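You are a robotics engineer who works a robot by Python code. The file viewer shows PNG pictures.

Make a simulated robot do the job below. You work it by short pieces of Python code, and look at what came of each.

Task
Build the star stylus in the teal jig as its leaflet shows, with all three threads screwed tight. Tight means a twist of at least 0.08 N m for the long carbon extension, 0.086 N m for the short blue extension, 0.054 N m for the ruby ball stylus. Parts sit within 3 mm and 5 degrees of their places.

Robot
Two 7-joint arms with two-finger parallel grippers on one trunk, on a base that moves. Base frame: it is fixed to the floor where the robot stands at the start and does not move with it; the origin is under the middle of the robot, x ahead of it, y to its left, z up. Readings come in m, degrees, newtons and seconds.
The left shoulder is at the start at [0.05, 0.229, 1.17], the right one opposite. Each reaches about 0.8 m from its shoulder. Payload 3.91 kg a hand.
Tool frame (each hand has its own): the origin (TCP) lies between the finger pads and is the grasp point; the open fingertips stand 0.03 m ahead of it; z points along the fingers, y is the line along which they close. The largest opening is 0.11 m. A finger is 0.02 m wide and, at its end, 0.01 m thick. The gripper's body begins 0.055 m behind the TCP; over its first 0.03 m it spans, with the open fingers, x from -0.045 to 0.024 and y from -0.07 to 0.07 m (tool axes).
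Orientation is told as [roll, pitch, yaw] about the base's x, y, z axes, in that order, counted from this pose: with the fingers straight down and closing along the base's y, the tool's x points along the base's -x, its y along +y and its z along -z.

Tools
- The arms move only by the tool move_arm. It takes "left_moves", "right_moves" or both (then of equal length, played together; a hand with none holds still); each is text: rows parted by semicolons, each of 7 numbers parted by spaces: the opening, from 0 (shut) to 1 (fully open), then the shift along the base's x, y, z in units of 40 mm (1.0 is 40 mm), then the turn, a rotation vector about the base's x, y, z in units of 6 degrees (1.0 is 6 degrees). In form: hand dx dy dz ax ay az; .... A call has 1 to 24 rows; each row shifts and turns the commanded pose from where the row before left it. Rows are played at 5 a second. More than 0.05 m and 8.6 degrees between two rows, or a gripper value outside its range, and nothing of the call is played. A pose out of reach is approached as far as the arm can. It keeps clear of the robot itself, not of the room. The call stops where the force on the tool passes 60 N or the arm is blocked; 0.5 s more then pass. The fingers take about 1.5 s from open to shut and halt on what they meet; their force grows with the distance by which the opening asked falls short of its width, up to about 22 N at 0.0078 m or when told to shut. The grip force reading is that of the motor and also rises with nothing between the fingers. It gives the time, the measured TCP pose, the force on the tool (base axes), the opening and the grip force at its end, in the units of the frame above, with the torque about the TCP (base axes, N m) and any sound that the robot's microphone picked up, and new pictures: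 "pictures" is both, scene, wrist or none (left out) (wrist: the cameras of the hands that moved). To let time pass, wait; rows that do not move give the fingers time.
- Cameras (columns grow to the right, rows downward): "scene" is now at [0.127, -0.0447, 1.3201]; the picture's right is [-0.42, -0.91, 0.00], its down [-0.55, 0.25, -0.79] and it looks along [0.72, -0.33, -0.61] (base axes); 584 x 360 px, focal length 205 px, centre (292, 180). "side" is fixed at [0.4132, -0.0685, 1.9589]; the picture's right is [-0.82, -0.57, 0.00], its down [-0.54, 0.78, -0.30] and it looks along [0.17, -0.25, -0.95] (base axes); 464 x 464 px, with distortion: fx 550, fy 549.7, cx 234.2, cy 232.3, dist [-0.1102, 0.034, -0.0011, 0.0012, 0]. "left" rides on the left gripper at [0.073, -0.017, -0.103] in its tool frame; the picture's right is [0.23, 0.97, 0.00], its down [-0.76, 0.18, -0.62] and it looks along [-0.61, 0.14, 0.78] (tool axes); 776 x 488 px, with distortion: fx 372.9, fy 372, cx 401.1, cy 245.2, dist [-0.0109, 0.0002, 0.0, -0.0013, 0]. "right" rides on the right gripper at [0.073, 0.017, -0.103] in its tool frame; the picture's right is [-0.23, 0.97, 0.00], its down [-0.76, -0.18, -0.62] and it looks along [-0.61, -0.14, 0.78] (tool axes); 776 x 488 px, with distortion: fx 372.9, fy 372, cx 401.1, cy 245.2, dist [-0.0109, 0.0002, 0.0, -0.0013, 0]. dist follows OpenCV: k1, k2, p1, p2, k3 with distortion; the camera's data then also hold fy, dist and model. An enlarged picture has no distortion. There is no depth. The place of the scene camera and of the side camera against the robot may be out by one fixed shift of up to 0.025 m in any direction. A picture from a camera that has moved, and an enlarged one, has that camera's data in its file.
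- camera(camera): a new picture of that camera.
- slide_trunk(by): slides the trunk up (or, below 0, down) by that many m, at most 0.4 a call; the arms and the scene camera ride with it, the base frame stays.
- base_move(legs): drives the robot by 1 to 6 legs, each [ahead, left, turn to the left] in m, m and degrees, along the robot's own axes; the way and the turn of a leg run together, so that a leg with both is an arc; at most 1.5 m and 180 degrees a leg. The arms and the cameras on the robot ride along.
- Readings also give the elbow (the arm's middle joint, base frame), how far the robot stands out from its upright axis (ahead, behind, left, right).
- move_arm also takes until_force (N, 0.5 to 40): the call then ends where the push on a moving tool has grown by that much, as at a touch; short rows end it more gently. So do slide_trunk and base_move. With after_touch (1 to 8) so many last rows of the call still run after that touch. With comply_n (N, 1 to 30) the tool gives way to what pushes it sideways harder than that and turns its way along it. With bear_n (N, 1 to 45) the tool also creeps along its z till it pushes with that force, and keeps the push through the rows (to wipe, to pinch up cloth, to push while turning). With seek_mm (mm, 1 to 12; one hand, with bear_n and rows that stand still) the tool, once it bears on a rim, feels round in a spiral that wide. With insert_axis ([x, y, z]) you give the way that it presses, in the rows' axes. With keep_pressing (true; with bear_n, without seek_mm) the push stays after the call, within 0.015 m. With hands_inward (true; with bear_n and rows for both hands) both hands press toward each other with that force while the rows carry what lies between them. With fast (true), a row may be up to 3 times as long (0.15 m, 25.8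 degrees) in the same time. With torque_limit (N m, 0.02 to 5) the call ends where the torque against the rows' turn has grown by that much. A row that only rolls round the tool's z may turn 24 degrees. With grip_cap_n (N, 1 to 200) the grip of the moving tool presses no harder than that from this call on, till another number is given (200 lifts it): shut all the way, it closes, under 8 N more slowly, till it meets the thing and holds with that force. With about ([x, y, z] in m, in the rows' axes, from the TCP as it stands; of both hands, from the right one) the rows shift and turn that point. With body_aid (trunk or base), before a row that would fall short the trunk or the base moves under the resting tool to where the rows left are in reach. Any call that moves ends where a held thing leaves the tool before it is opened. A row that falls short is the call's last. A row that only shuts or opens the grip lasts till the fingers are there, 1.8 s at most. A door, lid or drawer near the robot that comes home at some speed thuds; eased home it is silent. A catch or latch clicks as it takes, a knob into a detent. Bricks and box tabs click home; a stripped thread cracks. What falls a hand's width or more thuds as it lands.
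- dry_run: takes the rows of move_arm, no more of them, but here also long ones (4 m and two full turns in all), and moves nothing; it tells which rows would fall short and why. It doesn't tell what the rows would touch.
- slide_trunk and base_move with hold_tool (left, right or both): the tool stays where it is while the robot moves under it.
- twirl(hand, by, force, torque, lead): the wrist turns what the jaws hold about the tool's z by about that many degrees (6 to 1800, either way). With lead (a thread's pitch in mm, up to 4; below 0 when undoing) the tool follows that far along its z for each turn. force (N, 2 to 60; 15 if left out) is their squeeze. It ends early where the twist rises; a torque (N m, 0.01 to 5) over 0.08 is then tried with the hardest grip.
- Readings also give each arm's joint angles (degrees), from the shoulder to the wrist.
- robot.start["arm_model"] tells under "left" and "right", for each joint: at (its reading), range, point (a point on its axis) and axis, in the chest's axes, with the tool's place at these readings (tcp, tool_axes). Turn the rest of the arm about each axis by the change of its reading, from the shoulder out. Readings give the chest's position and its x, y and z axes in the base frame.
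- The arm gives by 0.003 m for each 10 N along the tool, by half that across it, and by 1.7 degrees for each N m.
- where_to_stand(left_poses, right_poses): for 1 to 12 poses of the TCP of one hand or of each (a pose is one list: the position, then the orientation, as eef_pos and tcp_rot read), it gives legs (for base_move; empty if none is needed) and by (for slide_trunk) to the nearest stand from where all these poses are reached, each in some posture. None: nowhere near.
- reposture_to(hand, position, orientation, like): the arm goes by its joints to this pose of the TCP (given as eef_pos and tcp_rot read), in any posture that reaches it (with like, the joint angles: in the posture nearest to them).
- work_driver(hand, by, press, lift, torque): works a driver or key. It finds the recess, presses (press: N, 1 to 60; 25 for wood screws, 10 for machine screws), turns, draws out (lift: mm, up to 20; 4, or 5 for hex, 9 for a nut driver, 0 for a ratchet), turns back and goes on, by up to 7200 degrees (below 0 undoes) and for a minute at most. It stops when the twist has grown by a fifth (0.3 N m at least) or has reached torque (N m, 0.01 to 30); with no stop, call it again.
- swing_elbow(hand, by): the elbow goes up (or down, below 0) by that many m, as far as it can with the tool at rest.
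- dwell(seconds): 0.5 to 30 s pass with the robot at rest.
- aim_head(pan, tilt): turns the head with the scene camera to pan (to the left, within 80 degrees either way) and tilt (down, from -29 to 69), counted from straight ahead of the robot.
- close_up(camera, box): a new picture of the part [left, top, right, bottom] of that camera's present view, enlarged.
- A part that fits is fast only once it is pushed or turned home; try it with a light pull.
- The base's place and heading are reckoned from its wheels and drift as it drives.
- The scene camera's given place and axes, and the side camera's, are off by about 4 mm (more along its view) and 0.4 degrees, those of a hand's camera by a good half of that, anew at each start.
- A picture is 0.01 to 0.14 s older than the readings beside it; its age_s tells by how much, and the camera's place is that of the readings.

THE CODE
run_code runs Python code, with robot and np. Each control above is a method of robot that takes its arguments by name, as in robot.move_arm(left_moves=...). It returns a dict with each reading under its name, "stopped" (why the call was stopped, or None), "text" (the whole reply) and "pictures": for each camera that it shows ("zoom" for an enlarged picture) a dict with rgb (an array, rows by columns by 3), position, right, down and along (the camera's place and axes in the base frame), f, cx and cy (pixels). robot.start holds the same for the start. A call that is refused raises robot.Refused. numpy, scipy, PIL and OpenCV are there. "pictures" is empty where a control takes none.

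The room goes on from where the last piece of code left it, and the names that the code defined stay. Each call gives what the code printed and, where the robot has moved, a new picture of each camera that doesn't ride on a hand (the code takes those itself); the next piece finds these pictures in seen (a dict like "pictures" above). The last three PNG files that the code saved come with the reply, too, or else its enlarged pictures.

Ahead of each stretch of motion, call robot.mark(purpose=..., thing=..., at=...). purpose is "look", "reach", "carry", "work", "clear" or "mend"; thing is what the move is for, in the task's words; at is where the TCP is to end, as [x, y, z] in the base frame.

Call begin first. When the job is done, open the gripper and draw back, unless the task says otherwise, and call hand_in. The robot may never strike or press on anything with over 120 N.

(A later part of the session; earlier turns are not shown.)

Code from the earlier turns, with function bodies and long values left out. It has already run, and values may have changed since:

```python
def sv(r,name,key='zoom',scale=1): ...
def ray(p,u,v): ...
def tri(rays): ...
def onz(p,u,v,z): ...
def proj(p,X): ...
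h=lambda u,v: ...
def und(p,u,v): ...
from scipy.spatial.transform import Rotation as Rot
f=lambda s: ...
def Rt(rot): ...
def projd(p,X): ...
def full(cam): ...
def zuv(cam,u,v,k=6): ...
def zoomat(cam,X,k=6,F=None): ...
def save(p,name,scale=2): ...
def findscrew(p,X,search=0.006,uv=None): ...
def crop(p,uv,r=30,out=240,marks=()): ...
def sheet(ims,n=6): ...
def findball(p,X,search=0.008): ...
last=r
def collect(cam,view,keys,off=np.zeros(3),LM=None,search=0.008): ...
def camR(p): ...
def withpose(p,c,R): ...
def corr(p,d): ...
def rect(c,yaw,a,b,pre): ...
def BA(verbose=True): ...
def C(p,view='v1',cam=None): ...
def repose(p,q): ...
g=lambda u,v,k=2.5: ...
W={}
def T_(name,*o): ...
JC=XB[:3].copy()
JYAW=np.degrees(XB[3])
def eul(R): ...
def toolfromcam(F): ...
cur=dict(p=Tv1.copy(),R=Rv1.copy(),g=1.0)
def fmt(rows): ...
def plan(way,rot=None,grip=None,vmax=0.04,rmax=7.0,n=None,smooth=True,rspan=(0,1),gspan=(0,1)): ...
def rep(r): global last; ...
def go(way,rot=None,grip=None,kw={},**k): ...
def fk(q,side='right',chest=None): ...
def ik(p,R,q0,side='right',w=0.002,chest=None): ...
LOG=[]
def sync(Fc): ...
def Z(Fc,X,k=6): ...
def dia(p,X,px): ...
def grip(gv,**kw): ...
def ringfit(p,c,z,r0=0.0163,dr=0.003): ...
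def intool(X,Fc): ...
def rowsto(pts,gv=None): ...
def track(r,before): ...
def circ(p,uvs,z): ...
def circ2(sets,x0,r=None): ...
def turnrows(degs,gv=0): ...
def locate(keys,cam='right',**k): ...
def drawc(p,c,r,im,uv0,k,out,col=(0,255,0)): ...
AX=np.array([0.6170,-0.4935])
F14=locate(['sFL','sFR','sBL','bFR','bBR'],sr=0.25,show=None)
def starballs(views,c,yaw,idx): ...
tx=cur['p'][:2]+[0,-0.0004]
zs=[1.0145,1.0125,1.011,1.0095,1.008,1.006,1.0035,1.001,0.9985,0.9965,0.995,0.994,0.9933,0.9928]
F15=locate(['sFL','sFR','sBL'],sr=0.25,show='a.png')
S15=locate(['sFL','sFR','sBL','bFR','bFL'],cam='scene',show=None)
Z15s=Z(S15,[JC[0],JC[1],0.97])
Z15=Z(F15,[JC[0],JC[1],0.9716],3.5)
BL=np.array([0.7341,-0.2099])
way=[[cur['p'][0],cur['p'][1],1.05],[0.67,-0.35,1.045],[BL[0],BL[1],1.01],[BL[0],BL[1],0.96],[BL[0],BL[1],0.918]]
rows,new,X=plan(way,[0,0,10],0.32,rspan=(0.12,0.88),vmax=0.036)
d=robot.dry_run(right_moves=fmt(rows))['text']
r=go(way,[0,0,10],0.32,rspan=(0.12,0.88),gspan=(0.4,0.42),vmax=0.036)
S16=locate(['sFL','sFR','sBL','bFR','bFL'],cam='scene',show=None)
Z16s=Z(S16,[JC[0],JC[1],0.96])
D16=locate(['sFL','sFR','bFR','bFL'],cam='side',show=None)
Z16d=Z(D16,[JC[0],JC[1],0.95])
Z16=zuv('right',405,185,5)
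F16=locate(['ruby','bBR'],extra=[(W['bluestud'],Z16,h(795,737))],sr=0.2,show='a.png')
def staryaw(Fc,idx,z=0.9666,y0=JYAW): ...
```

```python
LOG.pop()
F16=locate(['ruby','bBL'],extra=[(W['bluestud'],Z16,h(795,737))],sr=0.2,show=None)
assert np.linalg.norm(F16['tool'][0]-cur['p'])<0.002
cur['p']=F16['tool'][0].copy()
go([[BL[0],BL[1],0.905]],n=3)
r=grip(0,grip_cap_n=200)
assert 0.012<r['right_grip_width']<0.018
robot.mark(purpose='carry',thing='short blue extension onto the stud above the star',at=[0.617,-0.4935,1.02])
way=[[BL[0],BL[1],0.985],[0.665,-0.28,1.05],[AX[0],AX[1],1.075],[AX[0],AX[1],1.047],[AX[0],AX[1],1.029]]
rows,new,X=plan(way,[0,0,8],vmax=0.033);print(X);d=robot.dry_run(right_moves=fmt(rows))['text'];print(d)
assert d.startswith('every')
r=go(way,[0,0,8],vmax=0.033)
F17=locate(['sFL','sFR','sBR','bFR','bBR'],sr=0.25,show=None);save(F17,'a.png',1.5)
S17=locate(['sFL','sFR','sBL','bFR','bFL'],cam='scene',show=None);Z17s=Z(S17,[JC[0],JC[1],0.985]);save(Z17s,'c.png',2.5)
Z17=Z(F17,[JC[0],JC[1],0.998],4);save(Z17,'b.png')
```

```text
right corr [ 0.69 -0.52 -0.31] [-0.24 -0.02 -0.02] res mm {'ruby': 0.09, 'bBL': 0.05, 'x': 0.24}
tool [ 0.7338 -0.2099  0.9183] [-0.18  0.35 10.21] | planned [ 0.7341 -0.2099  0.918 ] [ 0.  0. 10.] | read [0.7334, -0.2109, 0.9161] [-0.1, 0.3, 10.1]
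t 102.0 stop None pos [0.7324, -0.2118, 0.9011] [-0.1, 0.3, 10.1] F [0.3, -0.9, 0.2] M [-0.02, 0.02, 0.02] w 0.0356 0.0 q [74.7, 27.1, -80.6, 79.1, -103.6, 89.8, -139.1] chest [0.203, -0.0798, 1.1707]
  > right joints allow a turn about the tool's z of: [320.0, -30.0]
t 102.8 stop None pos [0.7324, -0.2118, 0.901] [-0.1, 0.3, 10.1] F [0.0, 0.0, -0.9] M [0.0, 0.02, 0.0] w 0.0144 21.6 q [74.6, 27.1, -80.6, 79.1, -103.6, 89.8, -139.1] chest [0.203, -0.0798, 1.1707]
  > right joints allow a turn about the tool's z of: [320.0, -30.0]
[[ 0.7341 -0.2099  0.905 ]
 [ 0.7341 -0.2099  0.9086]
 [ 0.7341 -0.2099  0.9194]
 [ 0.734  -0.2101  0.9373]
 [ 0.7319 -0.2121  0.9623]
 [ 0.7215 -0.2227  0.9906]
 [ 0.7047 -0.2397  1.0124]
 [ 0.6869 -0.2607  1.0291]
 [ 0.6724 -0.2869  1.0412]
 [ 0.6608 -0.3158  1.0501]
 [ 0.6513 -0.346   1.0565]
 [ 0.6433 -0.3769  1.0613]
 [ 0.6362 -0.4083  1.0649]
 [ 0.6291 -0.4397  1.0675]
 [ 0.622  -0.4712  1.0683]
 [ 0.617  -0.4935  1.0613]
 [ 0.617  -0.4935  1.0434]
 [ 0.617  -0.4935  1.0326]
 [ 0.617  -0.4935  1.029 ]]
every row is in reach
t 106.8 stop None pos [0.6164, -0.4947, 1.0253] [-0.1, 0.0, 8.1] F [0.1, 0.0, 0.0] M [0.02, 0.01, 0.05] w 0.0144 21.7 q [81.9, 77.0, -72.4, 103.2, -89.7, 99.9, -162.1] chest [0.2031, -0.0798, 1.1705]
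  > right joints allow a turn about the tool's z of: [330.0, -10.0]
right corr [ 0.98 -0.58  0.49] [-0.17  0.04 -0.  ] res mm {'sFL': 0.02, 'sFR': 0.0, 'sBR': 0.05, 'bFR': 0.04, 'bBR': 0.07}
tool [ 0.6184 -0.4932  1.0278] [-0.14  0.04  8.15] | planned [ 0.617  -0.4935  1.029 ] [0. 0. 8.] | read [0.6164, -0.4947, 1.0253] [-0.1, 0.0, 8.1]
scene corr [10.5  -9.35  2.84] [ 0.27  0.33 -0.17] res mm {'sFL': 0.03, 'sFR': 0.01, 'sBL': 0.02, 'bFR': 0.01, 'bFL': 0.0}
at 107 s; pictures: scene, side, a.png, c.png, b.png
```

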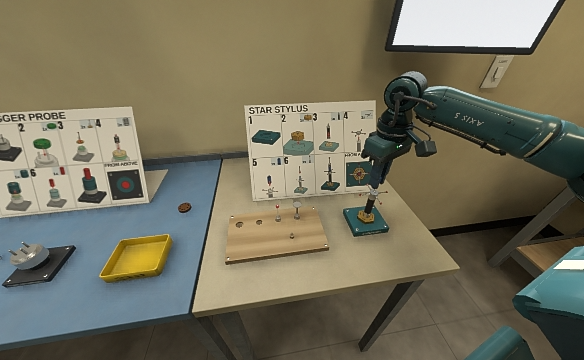

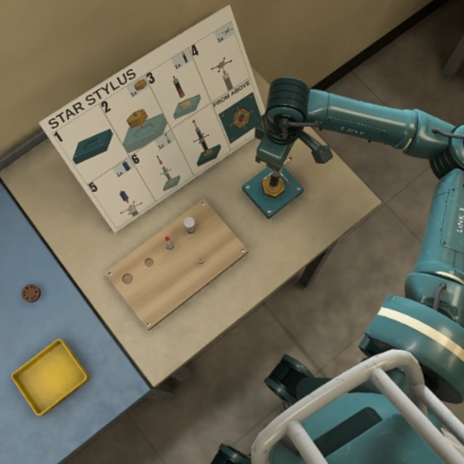

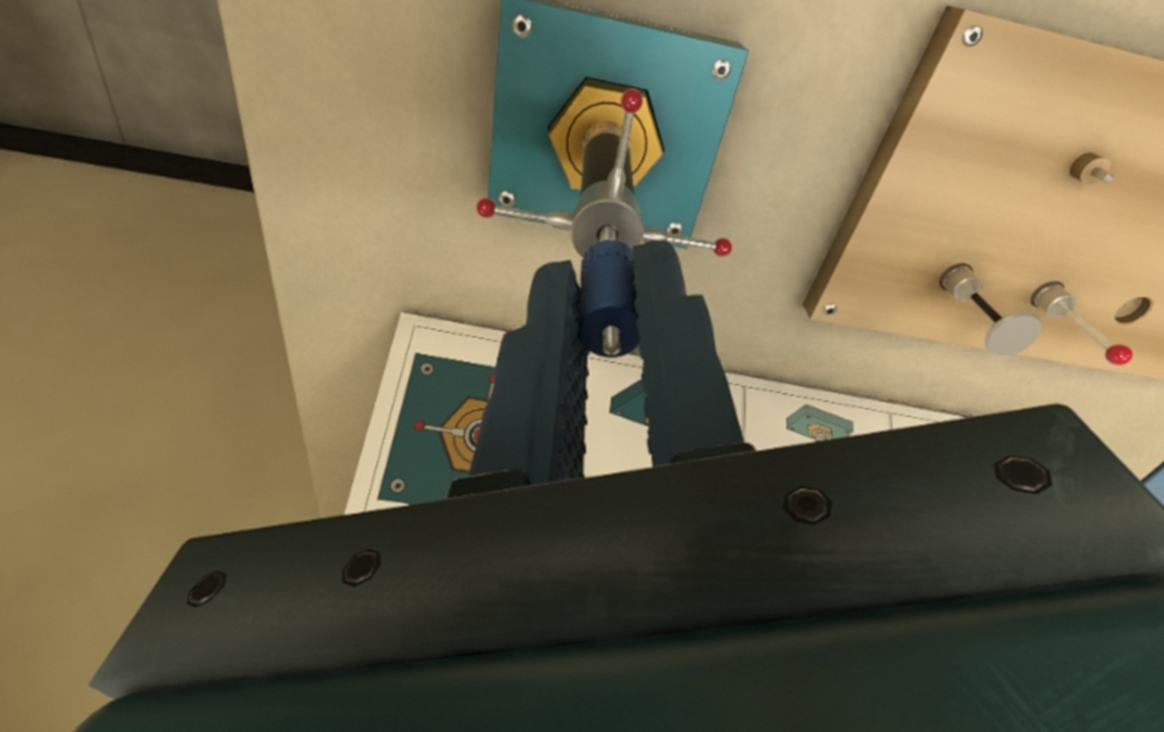

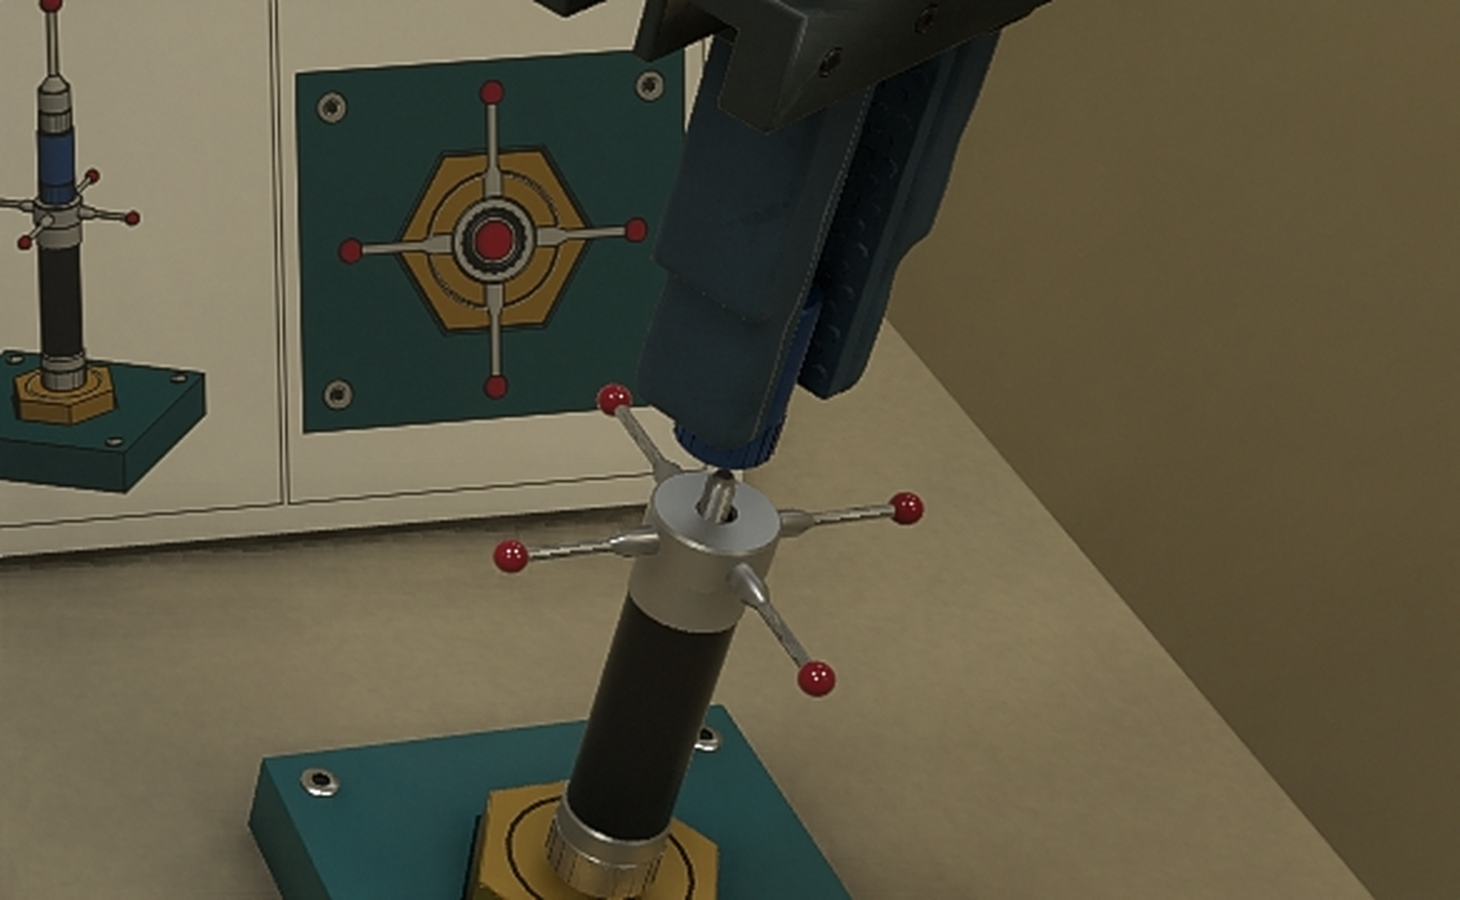

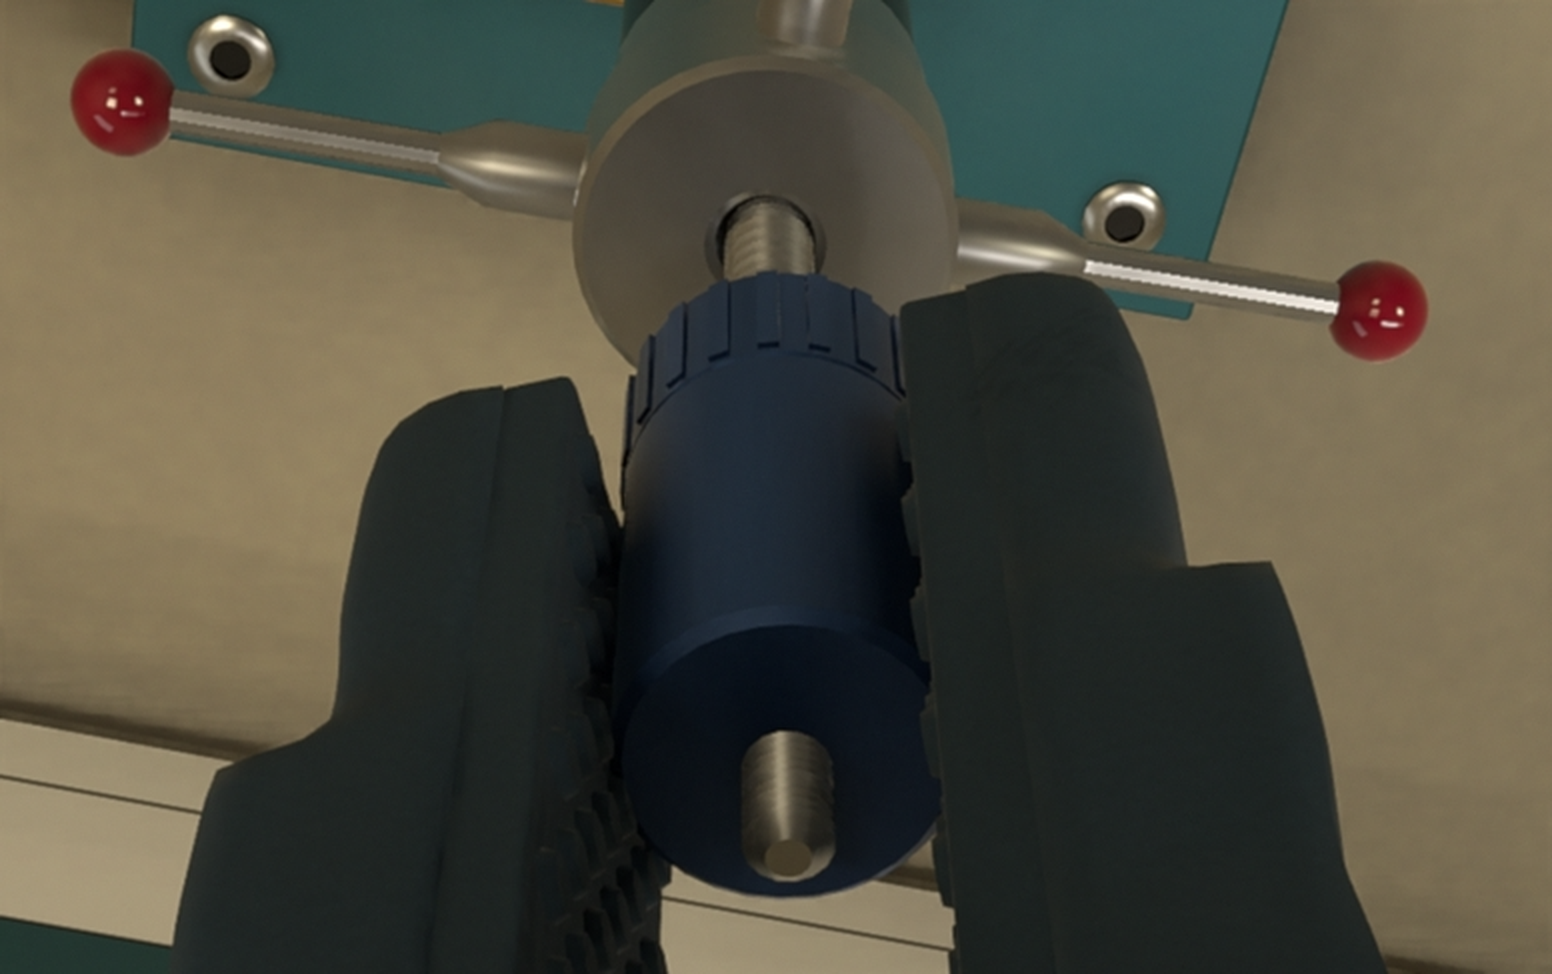

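```python
b_=circ2([(Z17,[h(*q) for q in [(629,377),(646,338),(678,306),(718,282),(766,271),(816,275),(863,291),(897,318)]]),(Z17s,[g(*q) for q in [(675,434),(685,451),(703,463),(725,469),(748,468),(767,460)]])],[JC[0],JC[1],.987]);print(b_,intool(b_[0],F17))
for z in (1.018,1.019,1.020):
    print(circ(Z17,[h(*q) for q in [(785,624),(700,645),(645,690),(623,760),(660,850),(720,886),(850,885),(915,846),(870,643),(920,683)]],z),onz(Z17,*h(788,858),z+0.007))
print(onz(Z17s,*g(724,475),0.9796))
staryaw(S17,[1,2,3]);staryaw(F17,[1,2,3])
save(np.zeros((8,8,3),np.uint8),'a.png',1)
for L in LOG: print(L[0],(L[0]-L[2]['p'])*1000,(L[0]-L[3])*1000)
```

```text
(array([ 0.6192, -0.4932,  0.9858]), np.float64(16.19), np.float64(0.26)) [-0.0008 -0.      0.0419]
(array([ 0.6199, -0.4932,  1.018 ]), np.float64(14.96), np.float64(0.1)) [ 0.62   -0.4932  1.025 ]
(array([ 0.6192, -0.4931,  1.019 ]), np.float64(14.83), np.float64(0.09)) [ 0.6192 -0.4931  1.026 ]
(array([ 0.6185, -0.4931,  1.02  ]), np.float64(14.69), np.float64(0.09)) [ 0.6185 -0.4931  1.027 ]
[ 0.6168 -0.4932  0.9796]
scene star centre [ 0.6164 -0.4939] arm 37.08 yaw vs jig 0.81
right star centre [ 0.6164 -0.4937] arm 37.14 yaw vs jig 0.83
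[ 0.6829 -0.1585  1.0071] [0.9401 1.5083 2.142 ] [0.7401 2.0083 1.342 ]
[ 0.6887 -0.1558  0.9061] [ 0.1988 -0.2907 -0.1345] [2.4988 1.4093 2.4655]
[ 0.6887 -0.156   0.9061] [ 0.2278 -0.4513 -0.0733] [2.5278 1.2487 2.6267]
[ 0.617  -0.4943  0.9168] [-0.0164 -0.7521 -0.2303] [2.1145 0.2465 1.8697]
[ 0.617  -0.4942  0.9168] [-0.002  -0.7319 -0.2177] [2.1288 0.2666 1.8823]
[ 0.6174 -0.4934  0.903 ] [-0.1601  0.6263  0.4769] [1.9687 0.8929 2.3593]
[ 0.7488 -0.1563  0.9494] [-0.1466  0.5988 -0.5771] [0.8534 0.8988 1.1229]
[ 0.6169 -0.4945  0.977 ] [-0.1288 -1.5048  1.0114] [1.402  1.2938 2.7114]
[ 0.6169 -0.4945  0.977 ] [-0.1484 -1.51    1.0482] [1.3825 1.2885 2.7482]
[ 0.6181 -0.4919  0.9669] [-0.2565 -0.9468 -1.2604] [1.126  0.3416 1.4878]
[ 0.6167 -0.4935  0.9634] [-1.3818 -1.6346 -3.45  ] [1.6442 1.107  2.8378]
[ 0.6166 -0.4933  0.9626] [-1.4924 -1.3967 -4.2414] [1.4336 2.2449 2.5464]
[ 0.6171 -0.4932  0.9598] [-1.0408 -1.3326 -7.0503] [1.6852 1.4091 3.0375]
[ 0.6271 -0.2535  0.9163] [0.6231 0.2156 0.2926] [0.3519 0.7002 2.7926]
[ 0.6264 -0.2538  0.9011] [-0.1308 -0.0502  0.3405] [1.798  1.2344 1.7405]
[ 0.617  -0.4933  1.0171] [ 0.0265  0.1749 -0.3774] [-0.0735  0.2749  2.6226]
[ 0.6165 -0.4939  0.9945] [ -0.5024  -0.5482 -22.6422] [1.4241 0.9268 2.5804]
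[ 0.7338 -0.2099  0.9183] [-0.3088  0.0089  0.2722] [0.3912 1.0089 2.1722]
[ 0.6184 -0.4932  1.0278] [ 1.3836  0.3147 -1.2344] [1.9836 1.5147 2.4656]
at 107 s; pictures: a.png
```

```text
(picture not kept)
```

```python
KEYS=['sFL','sFR','sBR','bFR','bBR']
goal=np.array([0.6165,-0.4935])
cur['p']=F17['tool'][0].copy()
tx=cur['p'][:2]+0.8*(goal-cur['p'][:2])
r=robot.move_arm(right_moves=fmt(rowsto([[*(tx*.6+cur['p'][:2]*.4),1.0258],[*tx,1.0238]])));rep(r)
F18=locate(KEYS,sr=0.25,show=None);cur['p']=F18['tool'][0].copy()
err=goal-cur['p'][:2];print(err)
tx=cur['p'][:2]+0.8*err;z0=cur['p'][2]
zs=list(np.arange(z0-0.0006,1.0150,-0.0007))
r=robot.move_arm(right_moves=fmt(rowsto([[*tx,z] for z in zs])),until_force=3);rep(r)
F19=locate(KEYS,sr=0.25,show=None);cur['p']=F19['tool'][0].copy()
S19=locate(['sFL','sFR','sBL','bFR','bFL'],cam='scene',show=None);Z19s=Z(S19,[JC[0],JC[1],0.965]);save(Z19s,'c.png',2)
Z19=Z(F19,[JC[0],JC[1],0.98],4);save(Z19,'b.png',1.5)
staryaw(S19,[1,2,3])
```

```text
t 107.4 stop None pos [0.6142, -0.4944, 1.0219] [-0.1, 0.0, 8.1] F [-0.2, 0.3, -0.8] M [0.01, -0.01, -0.02] w 0.0144 22.2 q [81.4, 77.5, -72.6, 103.9, -89.8, 99.2, -162.0] chest [0.203, -0.0799, 1.1705]
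  > right joints allow a turn about the tool's z of: [330.0, -10.0]
right corr [0.39 0.08 0.35] [-0.1   0.05 -0.02] res mm {'sFL': 0.03, 'sFR': 0.02, 'sBR': 0.03, 'bFR': 0.05, 'bBR': 0.07}
tool [ 0.6159 -0.4934  1.0239] [-0.11  0.01  8.16] | planned [ 0.6184 -0.4932  1.0278] [0. 0. 8.] | read [0.6142, -0.4944, 1.0219] [-0.1, 0.0, 8.1]
[ 0.0006 -0.0001]
t 110.0 stop None pos [0.6143, -0.4945, 1.0149] [-0.1, 0.0, 8.1] F [-0.4, 0.5, 1.6] M [0.01, 0.09, 0.0] w 0.0144 21.5 q [80.6, 77.6, -72.9, 103.8, -90.2, 98.2, -162.1] chest [0.2029, -0.0797, 1.1705]
  > right joints allow a turn about the tool's z of: [330.0, -10.0]
right corr [ 1.62 -0.03  1.24] [ 0.01  0.09 -0.04] res mm {'sFL': 0.0, 'sFR': 0.01, 'sBR': 0.03, 'bFR': 0.03, 'bBR': 0.05}
tool [ 0.6162 -0.4935  1.0172] [-0.13  0.05  8.15] | planned [ 0.6159 -0.4934  1.0239] [0. 0. 8.] | read [0.6143, -0.4945, 1.0149] [-0.1, 0.0, 8.1]
scene corr [10.59 -9.29  2.76] [ 0.26  0.33 -0.17] res mm {'sFL': 0.01, 'sFR': 0.03, 'sBL': 0.05, 'bFR': 0.01, 'bFL': 0.01}
scene star centre [ 0.6165 -0.494 ] arm 37.14 yaw vs jig 0.3
at 110 s; pictures: scene, side, c.png, b.png
```

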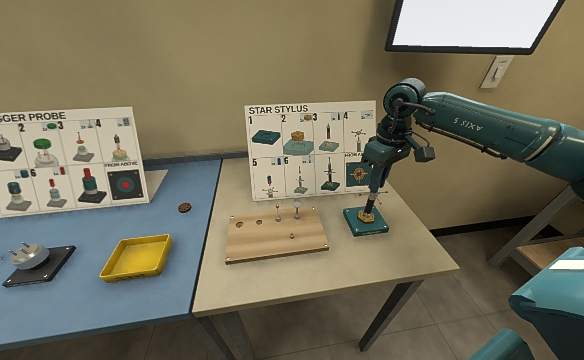

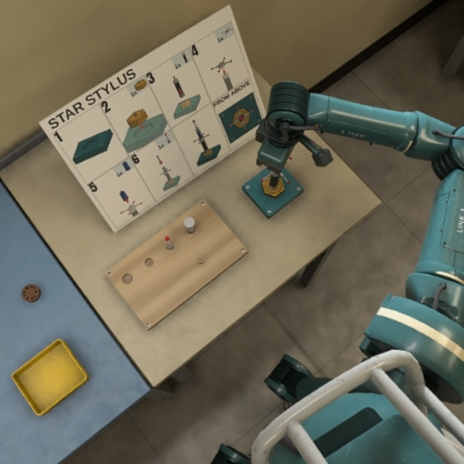

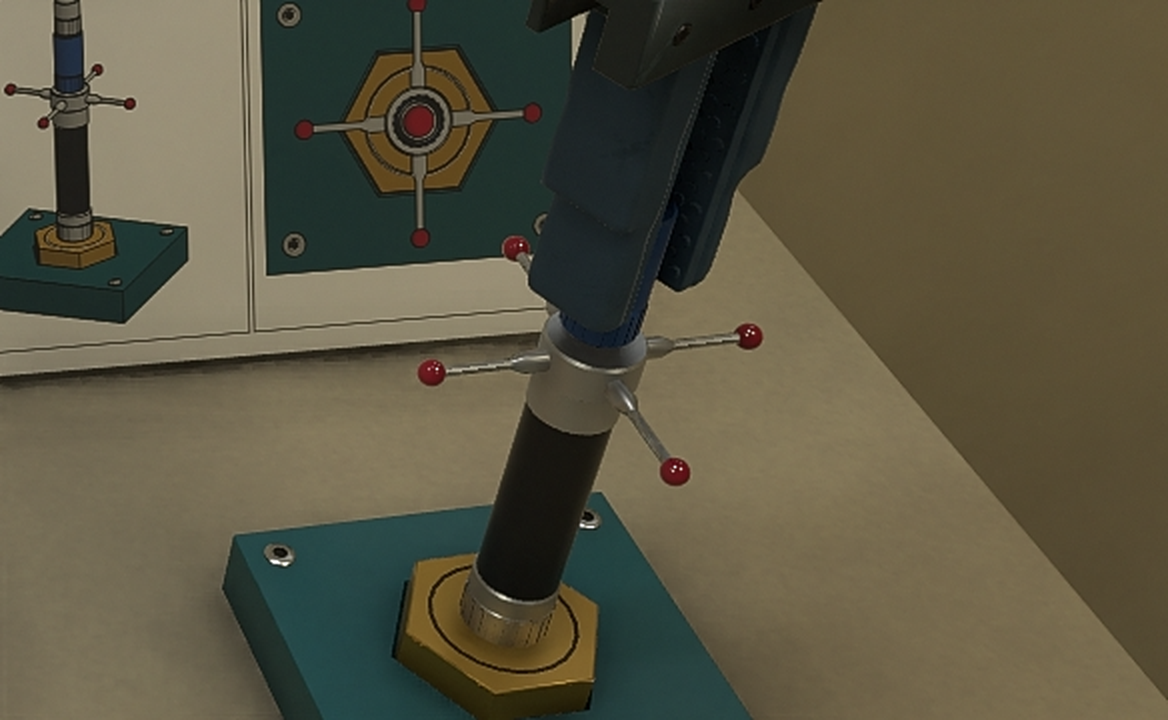

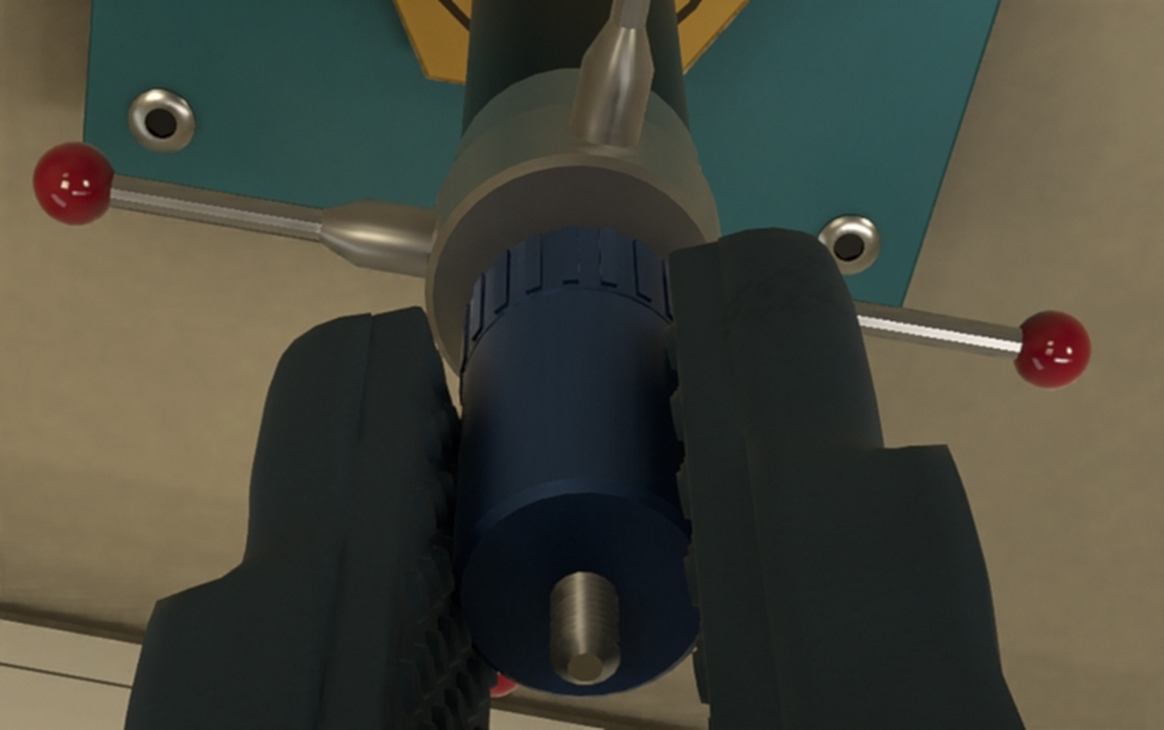

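```python
robot.mark(purpose='work',thing='screw the short blue extension tight',at=[0.617,-0.4935,1.014])
degs=[8,16]+[22]*12+[14]
rows=turnrows(degs);rows[0][1]=0.0005/0.04
r=robot.move_arm(right_moves=fmt(rows),bear_n=3,torque_limit=0.09);rep(r)
F20=locate(['sFL','sFR','sBR','bFR'],sr=0.25,show='a.png');print(F20['tool'][0]-F19['tool'][0])
S20=locate(['sFL','sFR','sBL','bFR','bFL'],cam='scene',show=None);Z20s=Z(S20,[JC[0],JC[1],0.965]);save(Z20s,'c.png',2)
staryaw(S20,[1,2,3])
save(F20,'b.png',1.5)
```

```text
t 113.8 stop None pos [0.6147, -0.4954, 1.0149] [0.0, 0.4, 65.9] F [-0.2, -1.1, 4.1] M [-0.09, -0.01, 0.05] w 0.0144 21.8 q [71.6, 76.6, -62.5, 103.8, -92.1, 100.5, 140.2] chest [0.2027, -0.0797, 1.1705]
  > right joints allow a turn about the tool's z of: [30.0, -310.0]
right corr [2.4  0.61 0.45] [-0.07 -0.08 -0.02] res mm {'sFL': 0.08, 'sFR': 0.02, 'sBR': 0.02, 'bFR': 0.03}
tool [ 0.6162 -0.4934  1.0167] [-0.16  0.4  65.94] | planned [ 0.6162 -0.4935  1.0172] [0. 0. 8.] | read [0.6147, -0.4954, 1.0149] [0.0, 0.4, 65.9]
[ 0.      0.0001 -0.0005]
scene corr [10.42 -9.4   2.75] [ 0.27  0.32 -0.16] res mm {'sFL': 0.02, 'sFR': 0.05, 'sBL': 0.07, 'bFR': 0.01, 'bFL': 0.02}
scene star centre [ 0.6162 -0.4936] arm 37.13 yaw vs jig -0.81
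at 114 s; pictures: scene, side, a.png, c.png, b.png
```

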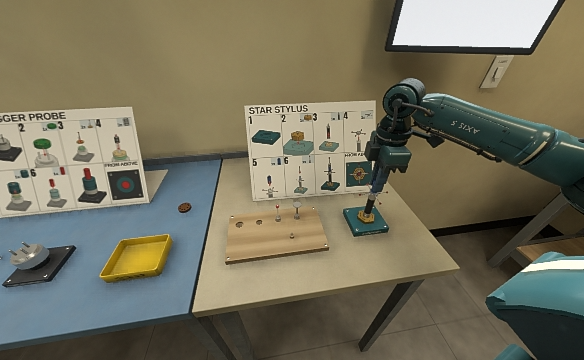

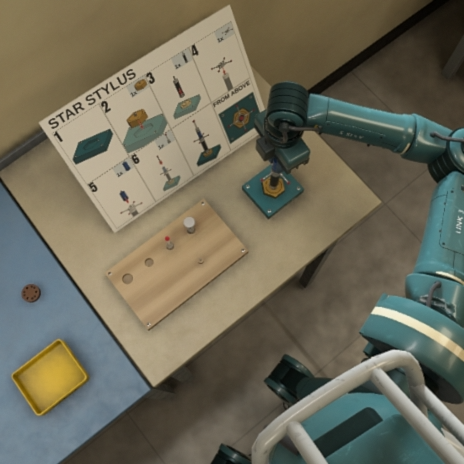

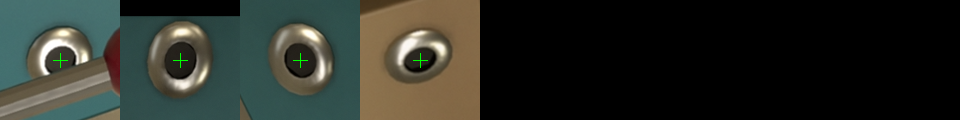

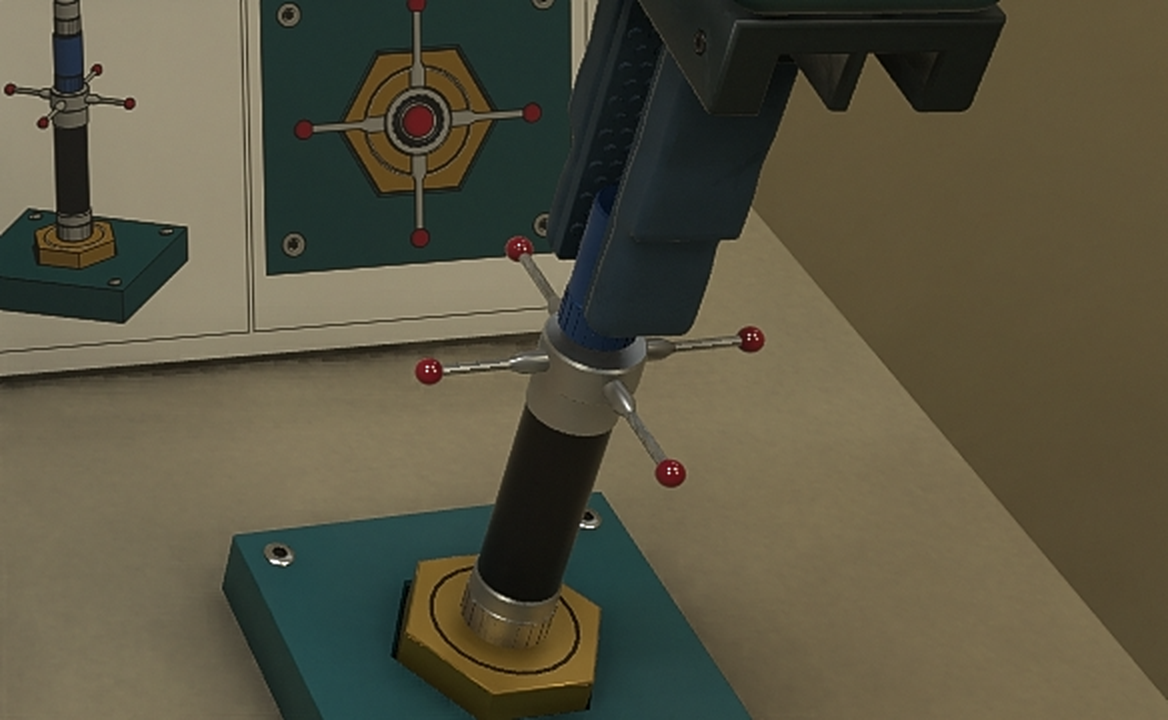

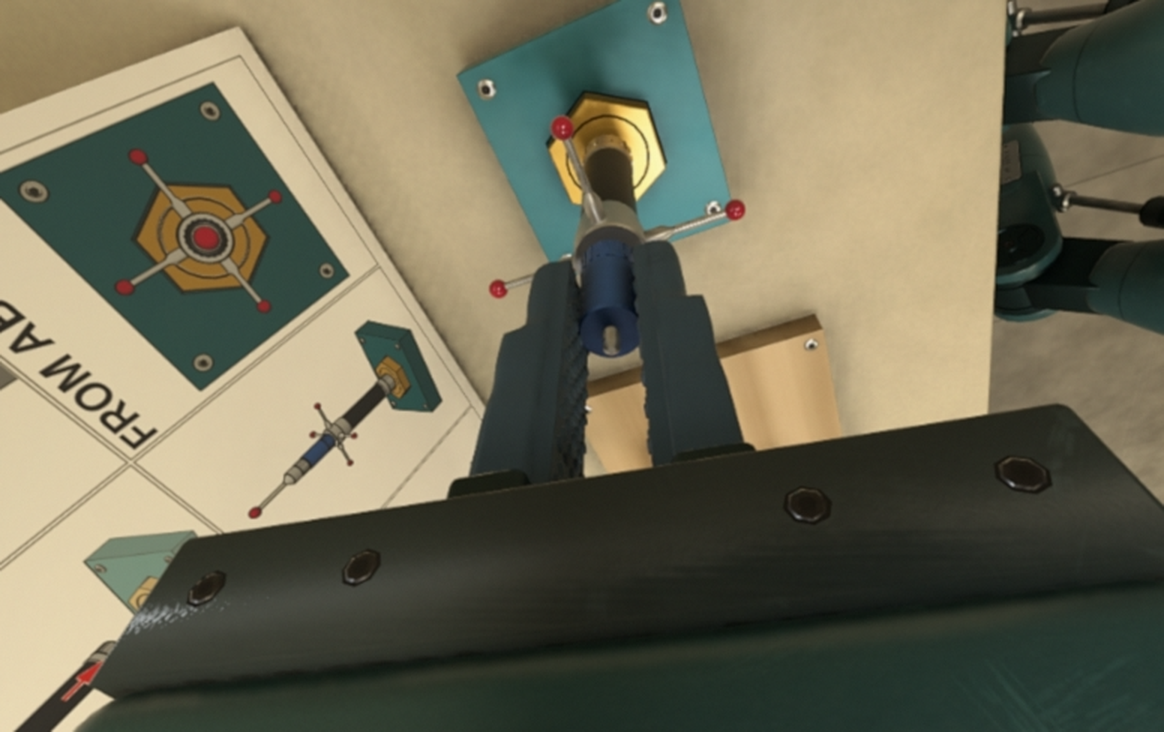

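```python
r=robot.twirl(hand='right',by=780,force=12,torque=0.11,lead=0.8);rep(r)
S21=locate(['sFL','sFR','sBL','bFR','bFL'],cam='scene',show=None);Z21s=Z(S21,[JC[0],JC[1],0.965]);save(Z21s,'c.png',2)
save(full('right'),'b.png',1.5)
staryaw(S21,[1,2])
```

```text
t 148.4 stop None pos [0.6155, -0.4955, 1.0132] [-0.4, -0.6, -174.6] F [0.4, 0.5, -0.7] M [-0.01, 0.0, -0.01] w 0.0249 0.2 q [53.5, 72.6, -40.1, 103.2, -96.4, 106.9, 19.8] chest [0.203, -0.0798, 1.1705]
  > fingers rolled: 780.0
  > strokes: 6
scene corr [10.48 -9.34  2.87] [ 0.27  0.33 -0.17] res mm {'sFL': 0.02, 'sFR': 0.02, 'sBL': 0.04, 'bFR': 0.0, 'bFL': 0.01}
scene star centre [ 0.6167 -0.4932] arm 37.0 yaw vs jig -2.51
at 148 s; pictures: scene, side, c.png, b.png
```

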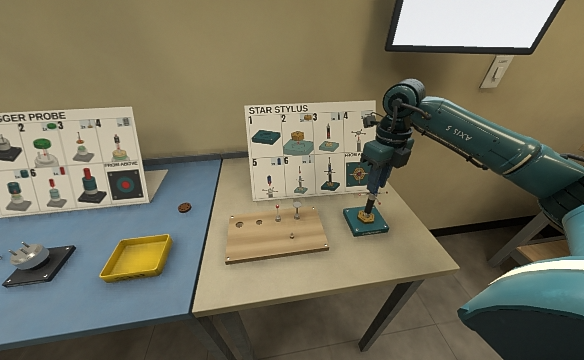

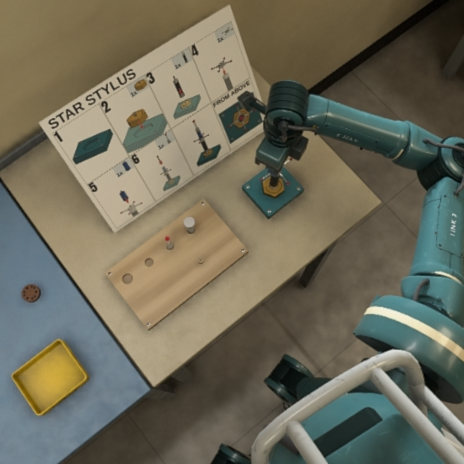

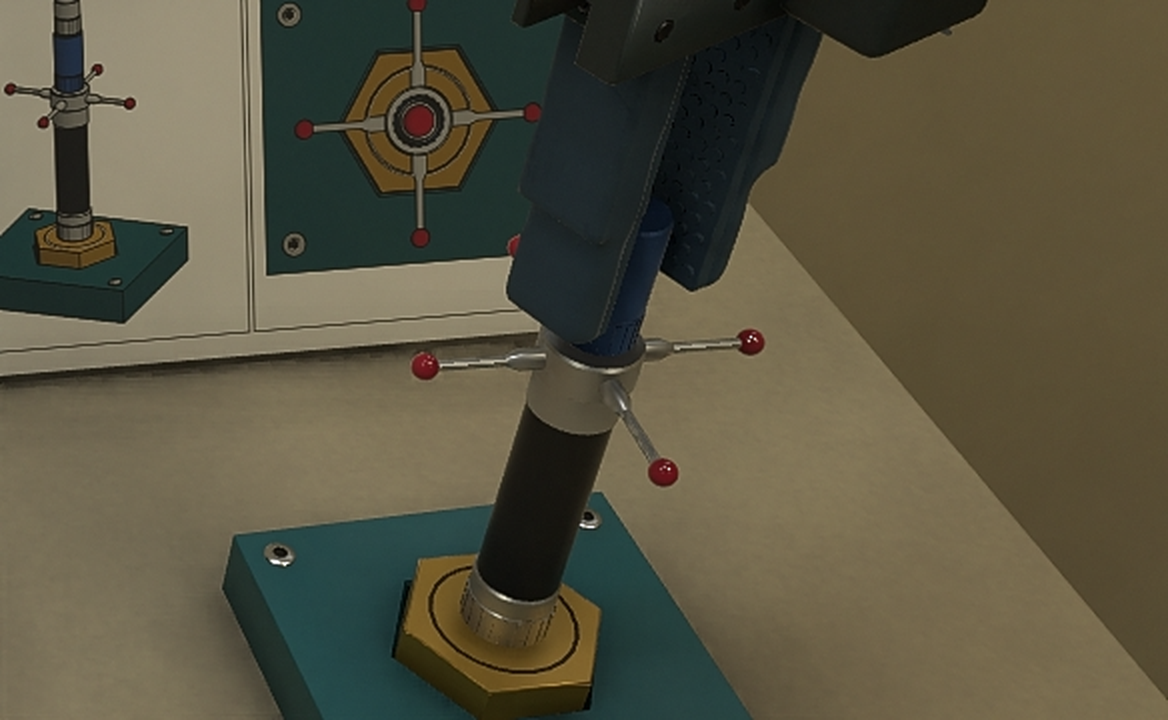

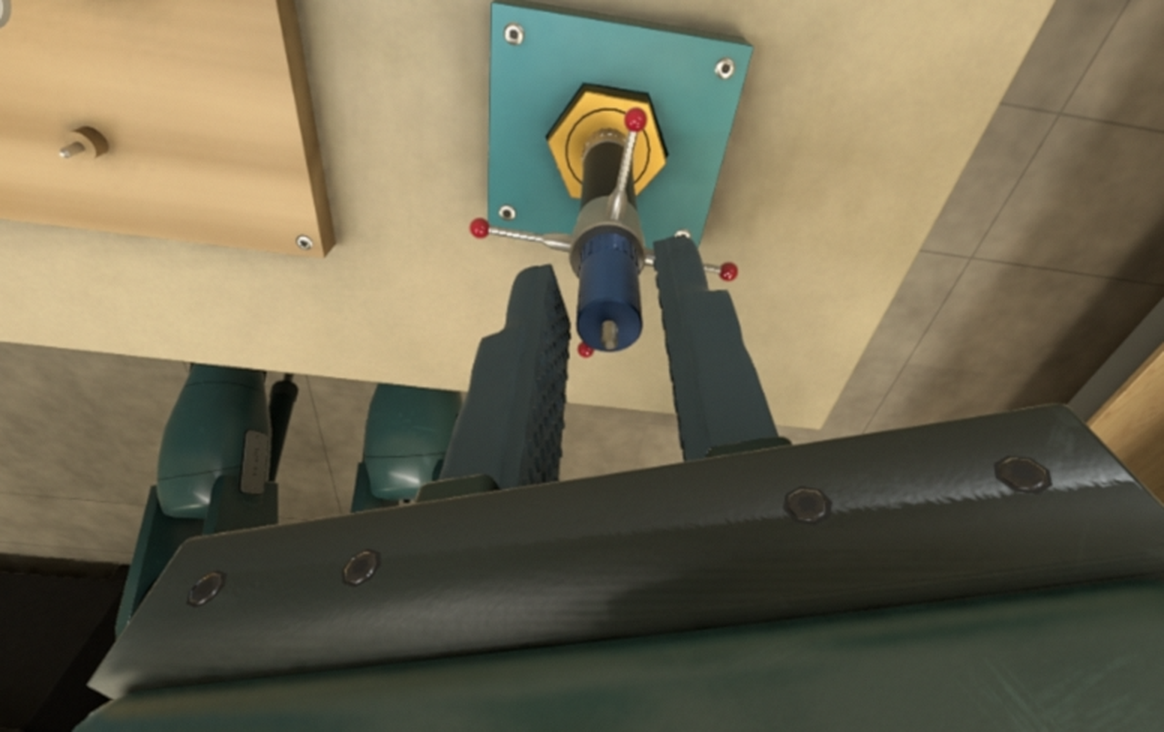

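```python
F21=locate(['sFL','sBL','sBR','bFR'],sr=0.25,show=None)
staryaw(F21,[0,1,3],y0=JYAW-2.5);staryaw(S21,[1,2,3],y0=JYAW-2.5)
Z21=Z(F21,[JC[0],JC[1],0.8815],5);save(Z21,'a.png',1.5)
Z21b=Z(F21,[JC[0],JC[1],0.99],4);save(Z21b,'b.png',1.5)
```

```text
right corr [ 1.26  3.18 -0.11] [ 0.02 -0.05 -0.02] res mm {'sFL': 0.02, 'sBL': 0.03, 'sBR': 0.02, 'bFR': 0.02}
tool [ 0.6164 -0.4938  1.0153] [  -0.4    -0.5  -174.59] | planned [ 0.6162 -0.4935  1.0172] [0. 0. 8.] | read [0.6155, -0.4955, 1.0132] [-0.4, -0.6, -174.6]
right star centre [ 0.6164 -0.4931] arm 37.13 yaw vs jig -2.65
scene star centre [ 0.6167 -0.4934] arm 37.05 yaw vs jig -2.79
at 148 s; pictures: a.png, b.png
```

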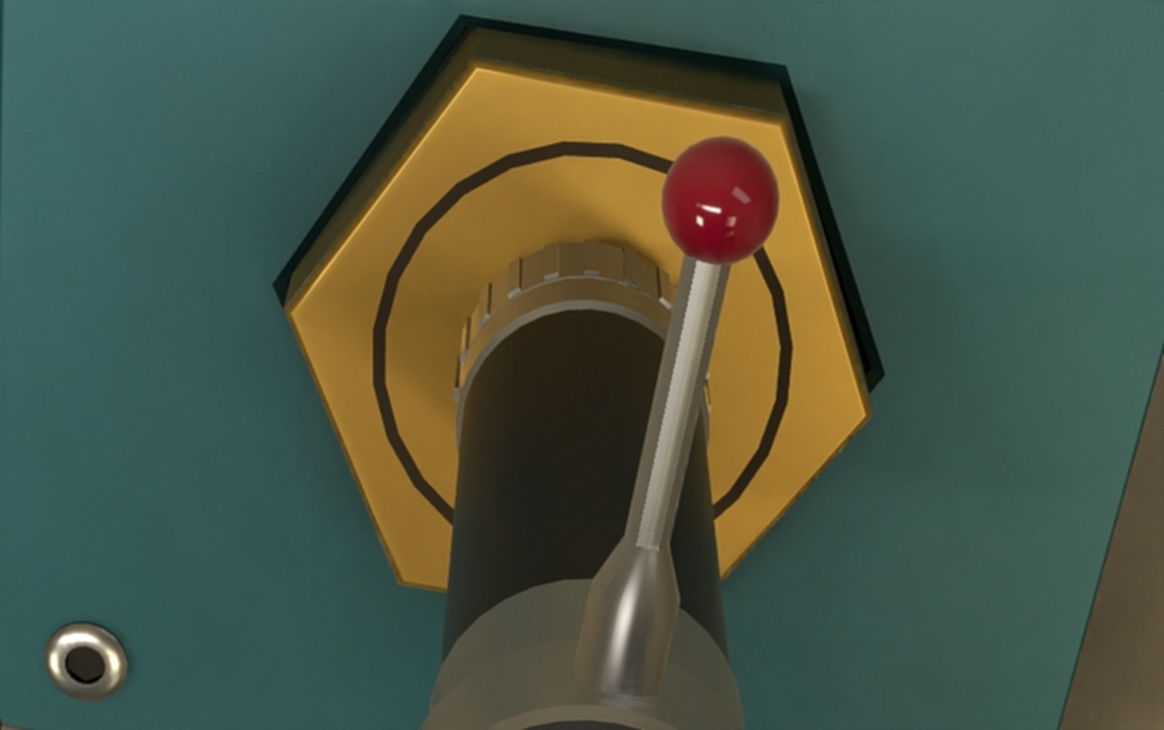

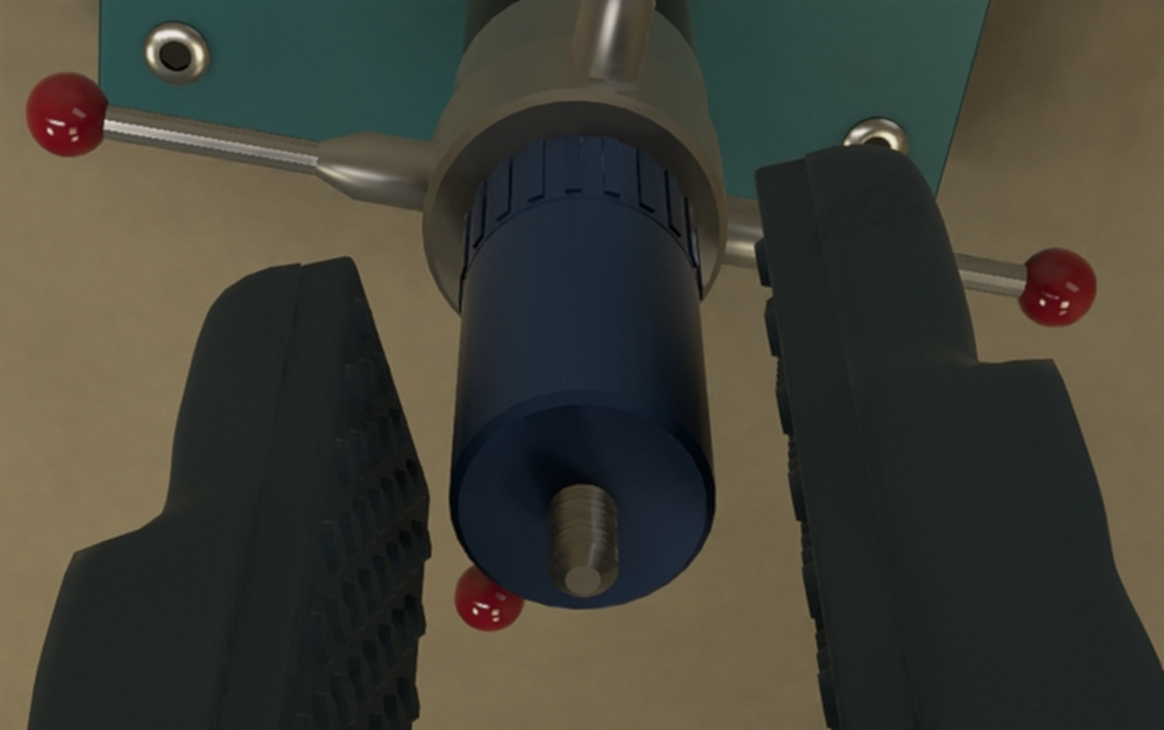

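```python
a=onz(Z21,*g(291,314,1.5),0.8815);b=onz(Z21,*g(867,414,1.5),0.8815);d=a-b;print('hex yaw vs jig',np.degrees(np.arctan2(d[1],d[0]))-90-JYAW,(a+b)/2)
print('blue stud',tri([ray(Z21b,*g(582,580,1.5)),(np.r_[0.6169,-0.4935,0],np.array([0,0,1.]))]))
sync(F21);cur['g']=0.0249/0.11
robot.mark(purpose='work',thing='square the star to the jig',at=[0.617,-0.4935,0.9945])
yw=JYAW+1.8-135
r=go([[0.6169,-0.4935,1.012],[0.6169,-0.4935,0.9948]],[0,0,yw],0.33,n=8,rspan=(0,0.55),gspan=(0,0.05)) if False else None
rv=Rot.from_matrix(Rt([0,0,yw])@cur['R'].T).as_rotvec(degrees=True);dxy=np.array([0.6169,-0.4935])-cur['p'][:2]
dz=[-1,-2,-3,-3.5,-4,-3.5,-2.3,-1.2];wr=[.2,.3,.3,.2,0,0,0,0]
rows=[np.r_[0.33,dxy*w/0.04,z/40,rv*w/6] for z,w in zip(dz,wr)]
r=robot.move_arm(right_moves=fmt(rows),until_force=4);rep(r)
cur.update(p=np.r_[0.6169,-0.4935,cur['p'][2]+sum(dz)/1000],R=Rt([0,0,yw]),g=0.33)
F22=locate(['sFL','sBL','sBR','bFR'],sr=0.25,show='a.png');save(Z(F22,[JC[0],JC[1],0.975],2.5),'b.png',1.5)
```

```text
hex yaw vs jig -1.4515961739343943 [ 0.6171 -0.4936  0.8815]
blue stud (array([ 0.6169, -0.4935,  1.0133]), [1.2361708037571472e-05, 1.2361708037682587e-05])
t 150.3 stop None pos [0.6147, -0.4937, 0.9935] [0.2, -0.1, -149.4] F [-0.6, 0.2, 0.4] M [-0.01, -0.01, -0.01] w 0.0361 0.1 q [51.1, 73.5, -41.4, 104.2, -97.7, 102.9, -5.2] chest [0.203, -0.0798, 1.1705]
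  > right joints allow a turn about the tool's z of: [180.0, -160.0]
right corr [-0.04  4.14  1.54] [-0.09 -0.07 -0.1 ] res mm {'sFL': 0.09, 'sBR': 0.05, 'bFR': 0.04}
tool [ 0.6166 -0.493   0.9953] [   0.27    0.01 -149.32] | planned [ 0.6169 -0.4935  0.9948] [   0.      0.   -149.06] | read [0.6147, -0.4937, 0.9935] [0.2, -0.1, -149.4]
at 150 s; pictures: scene, side, a.png, b.png
```

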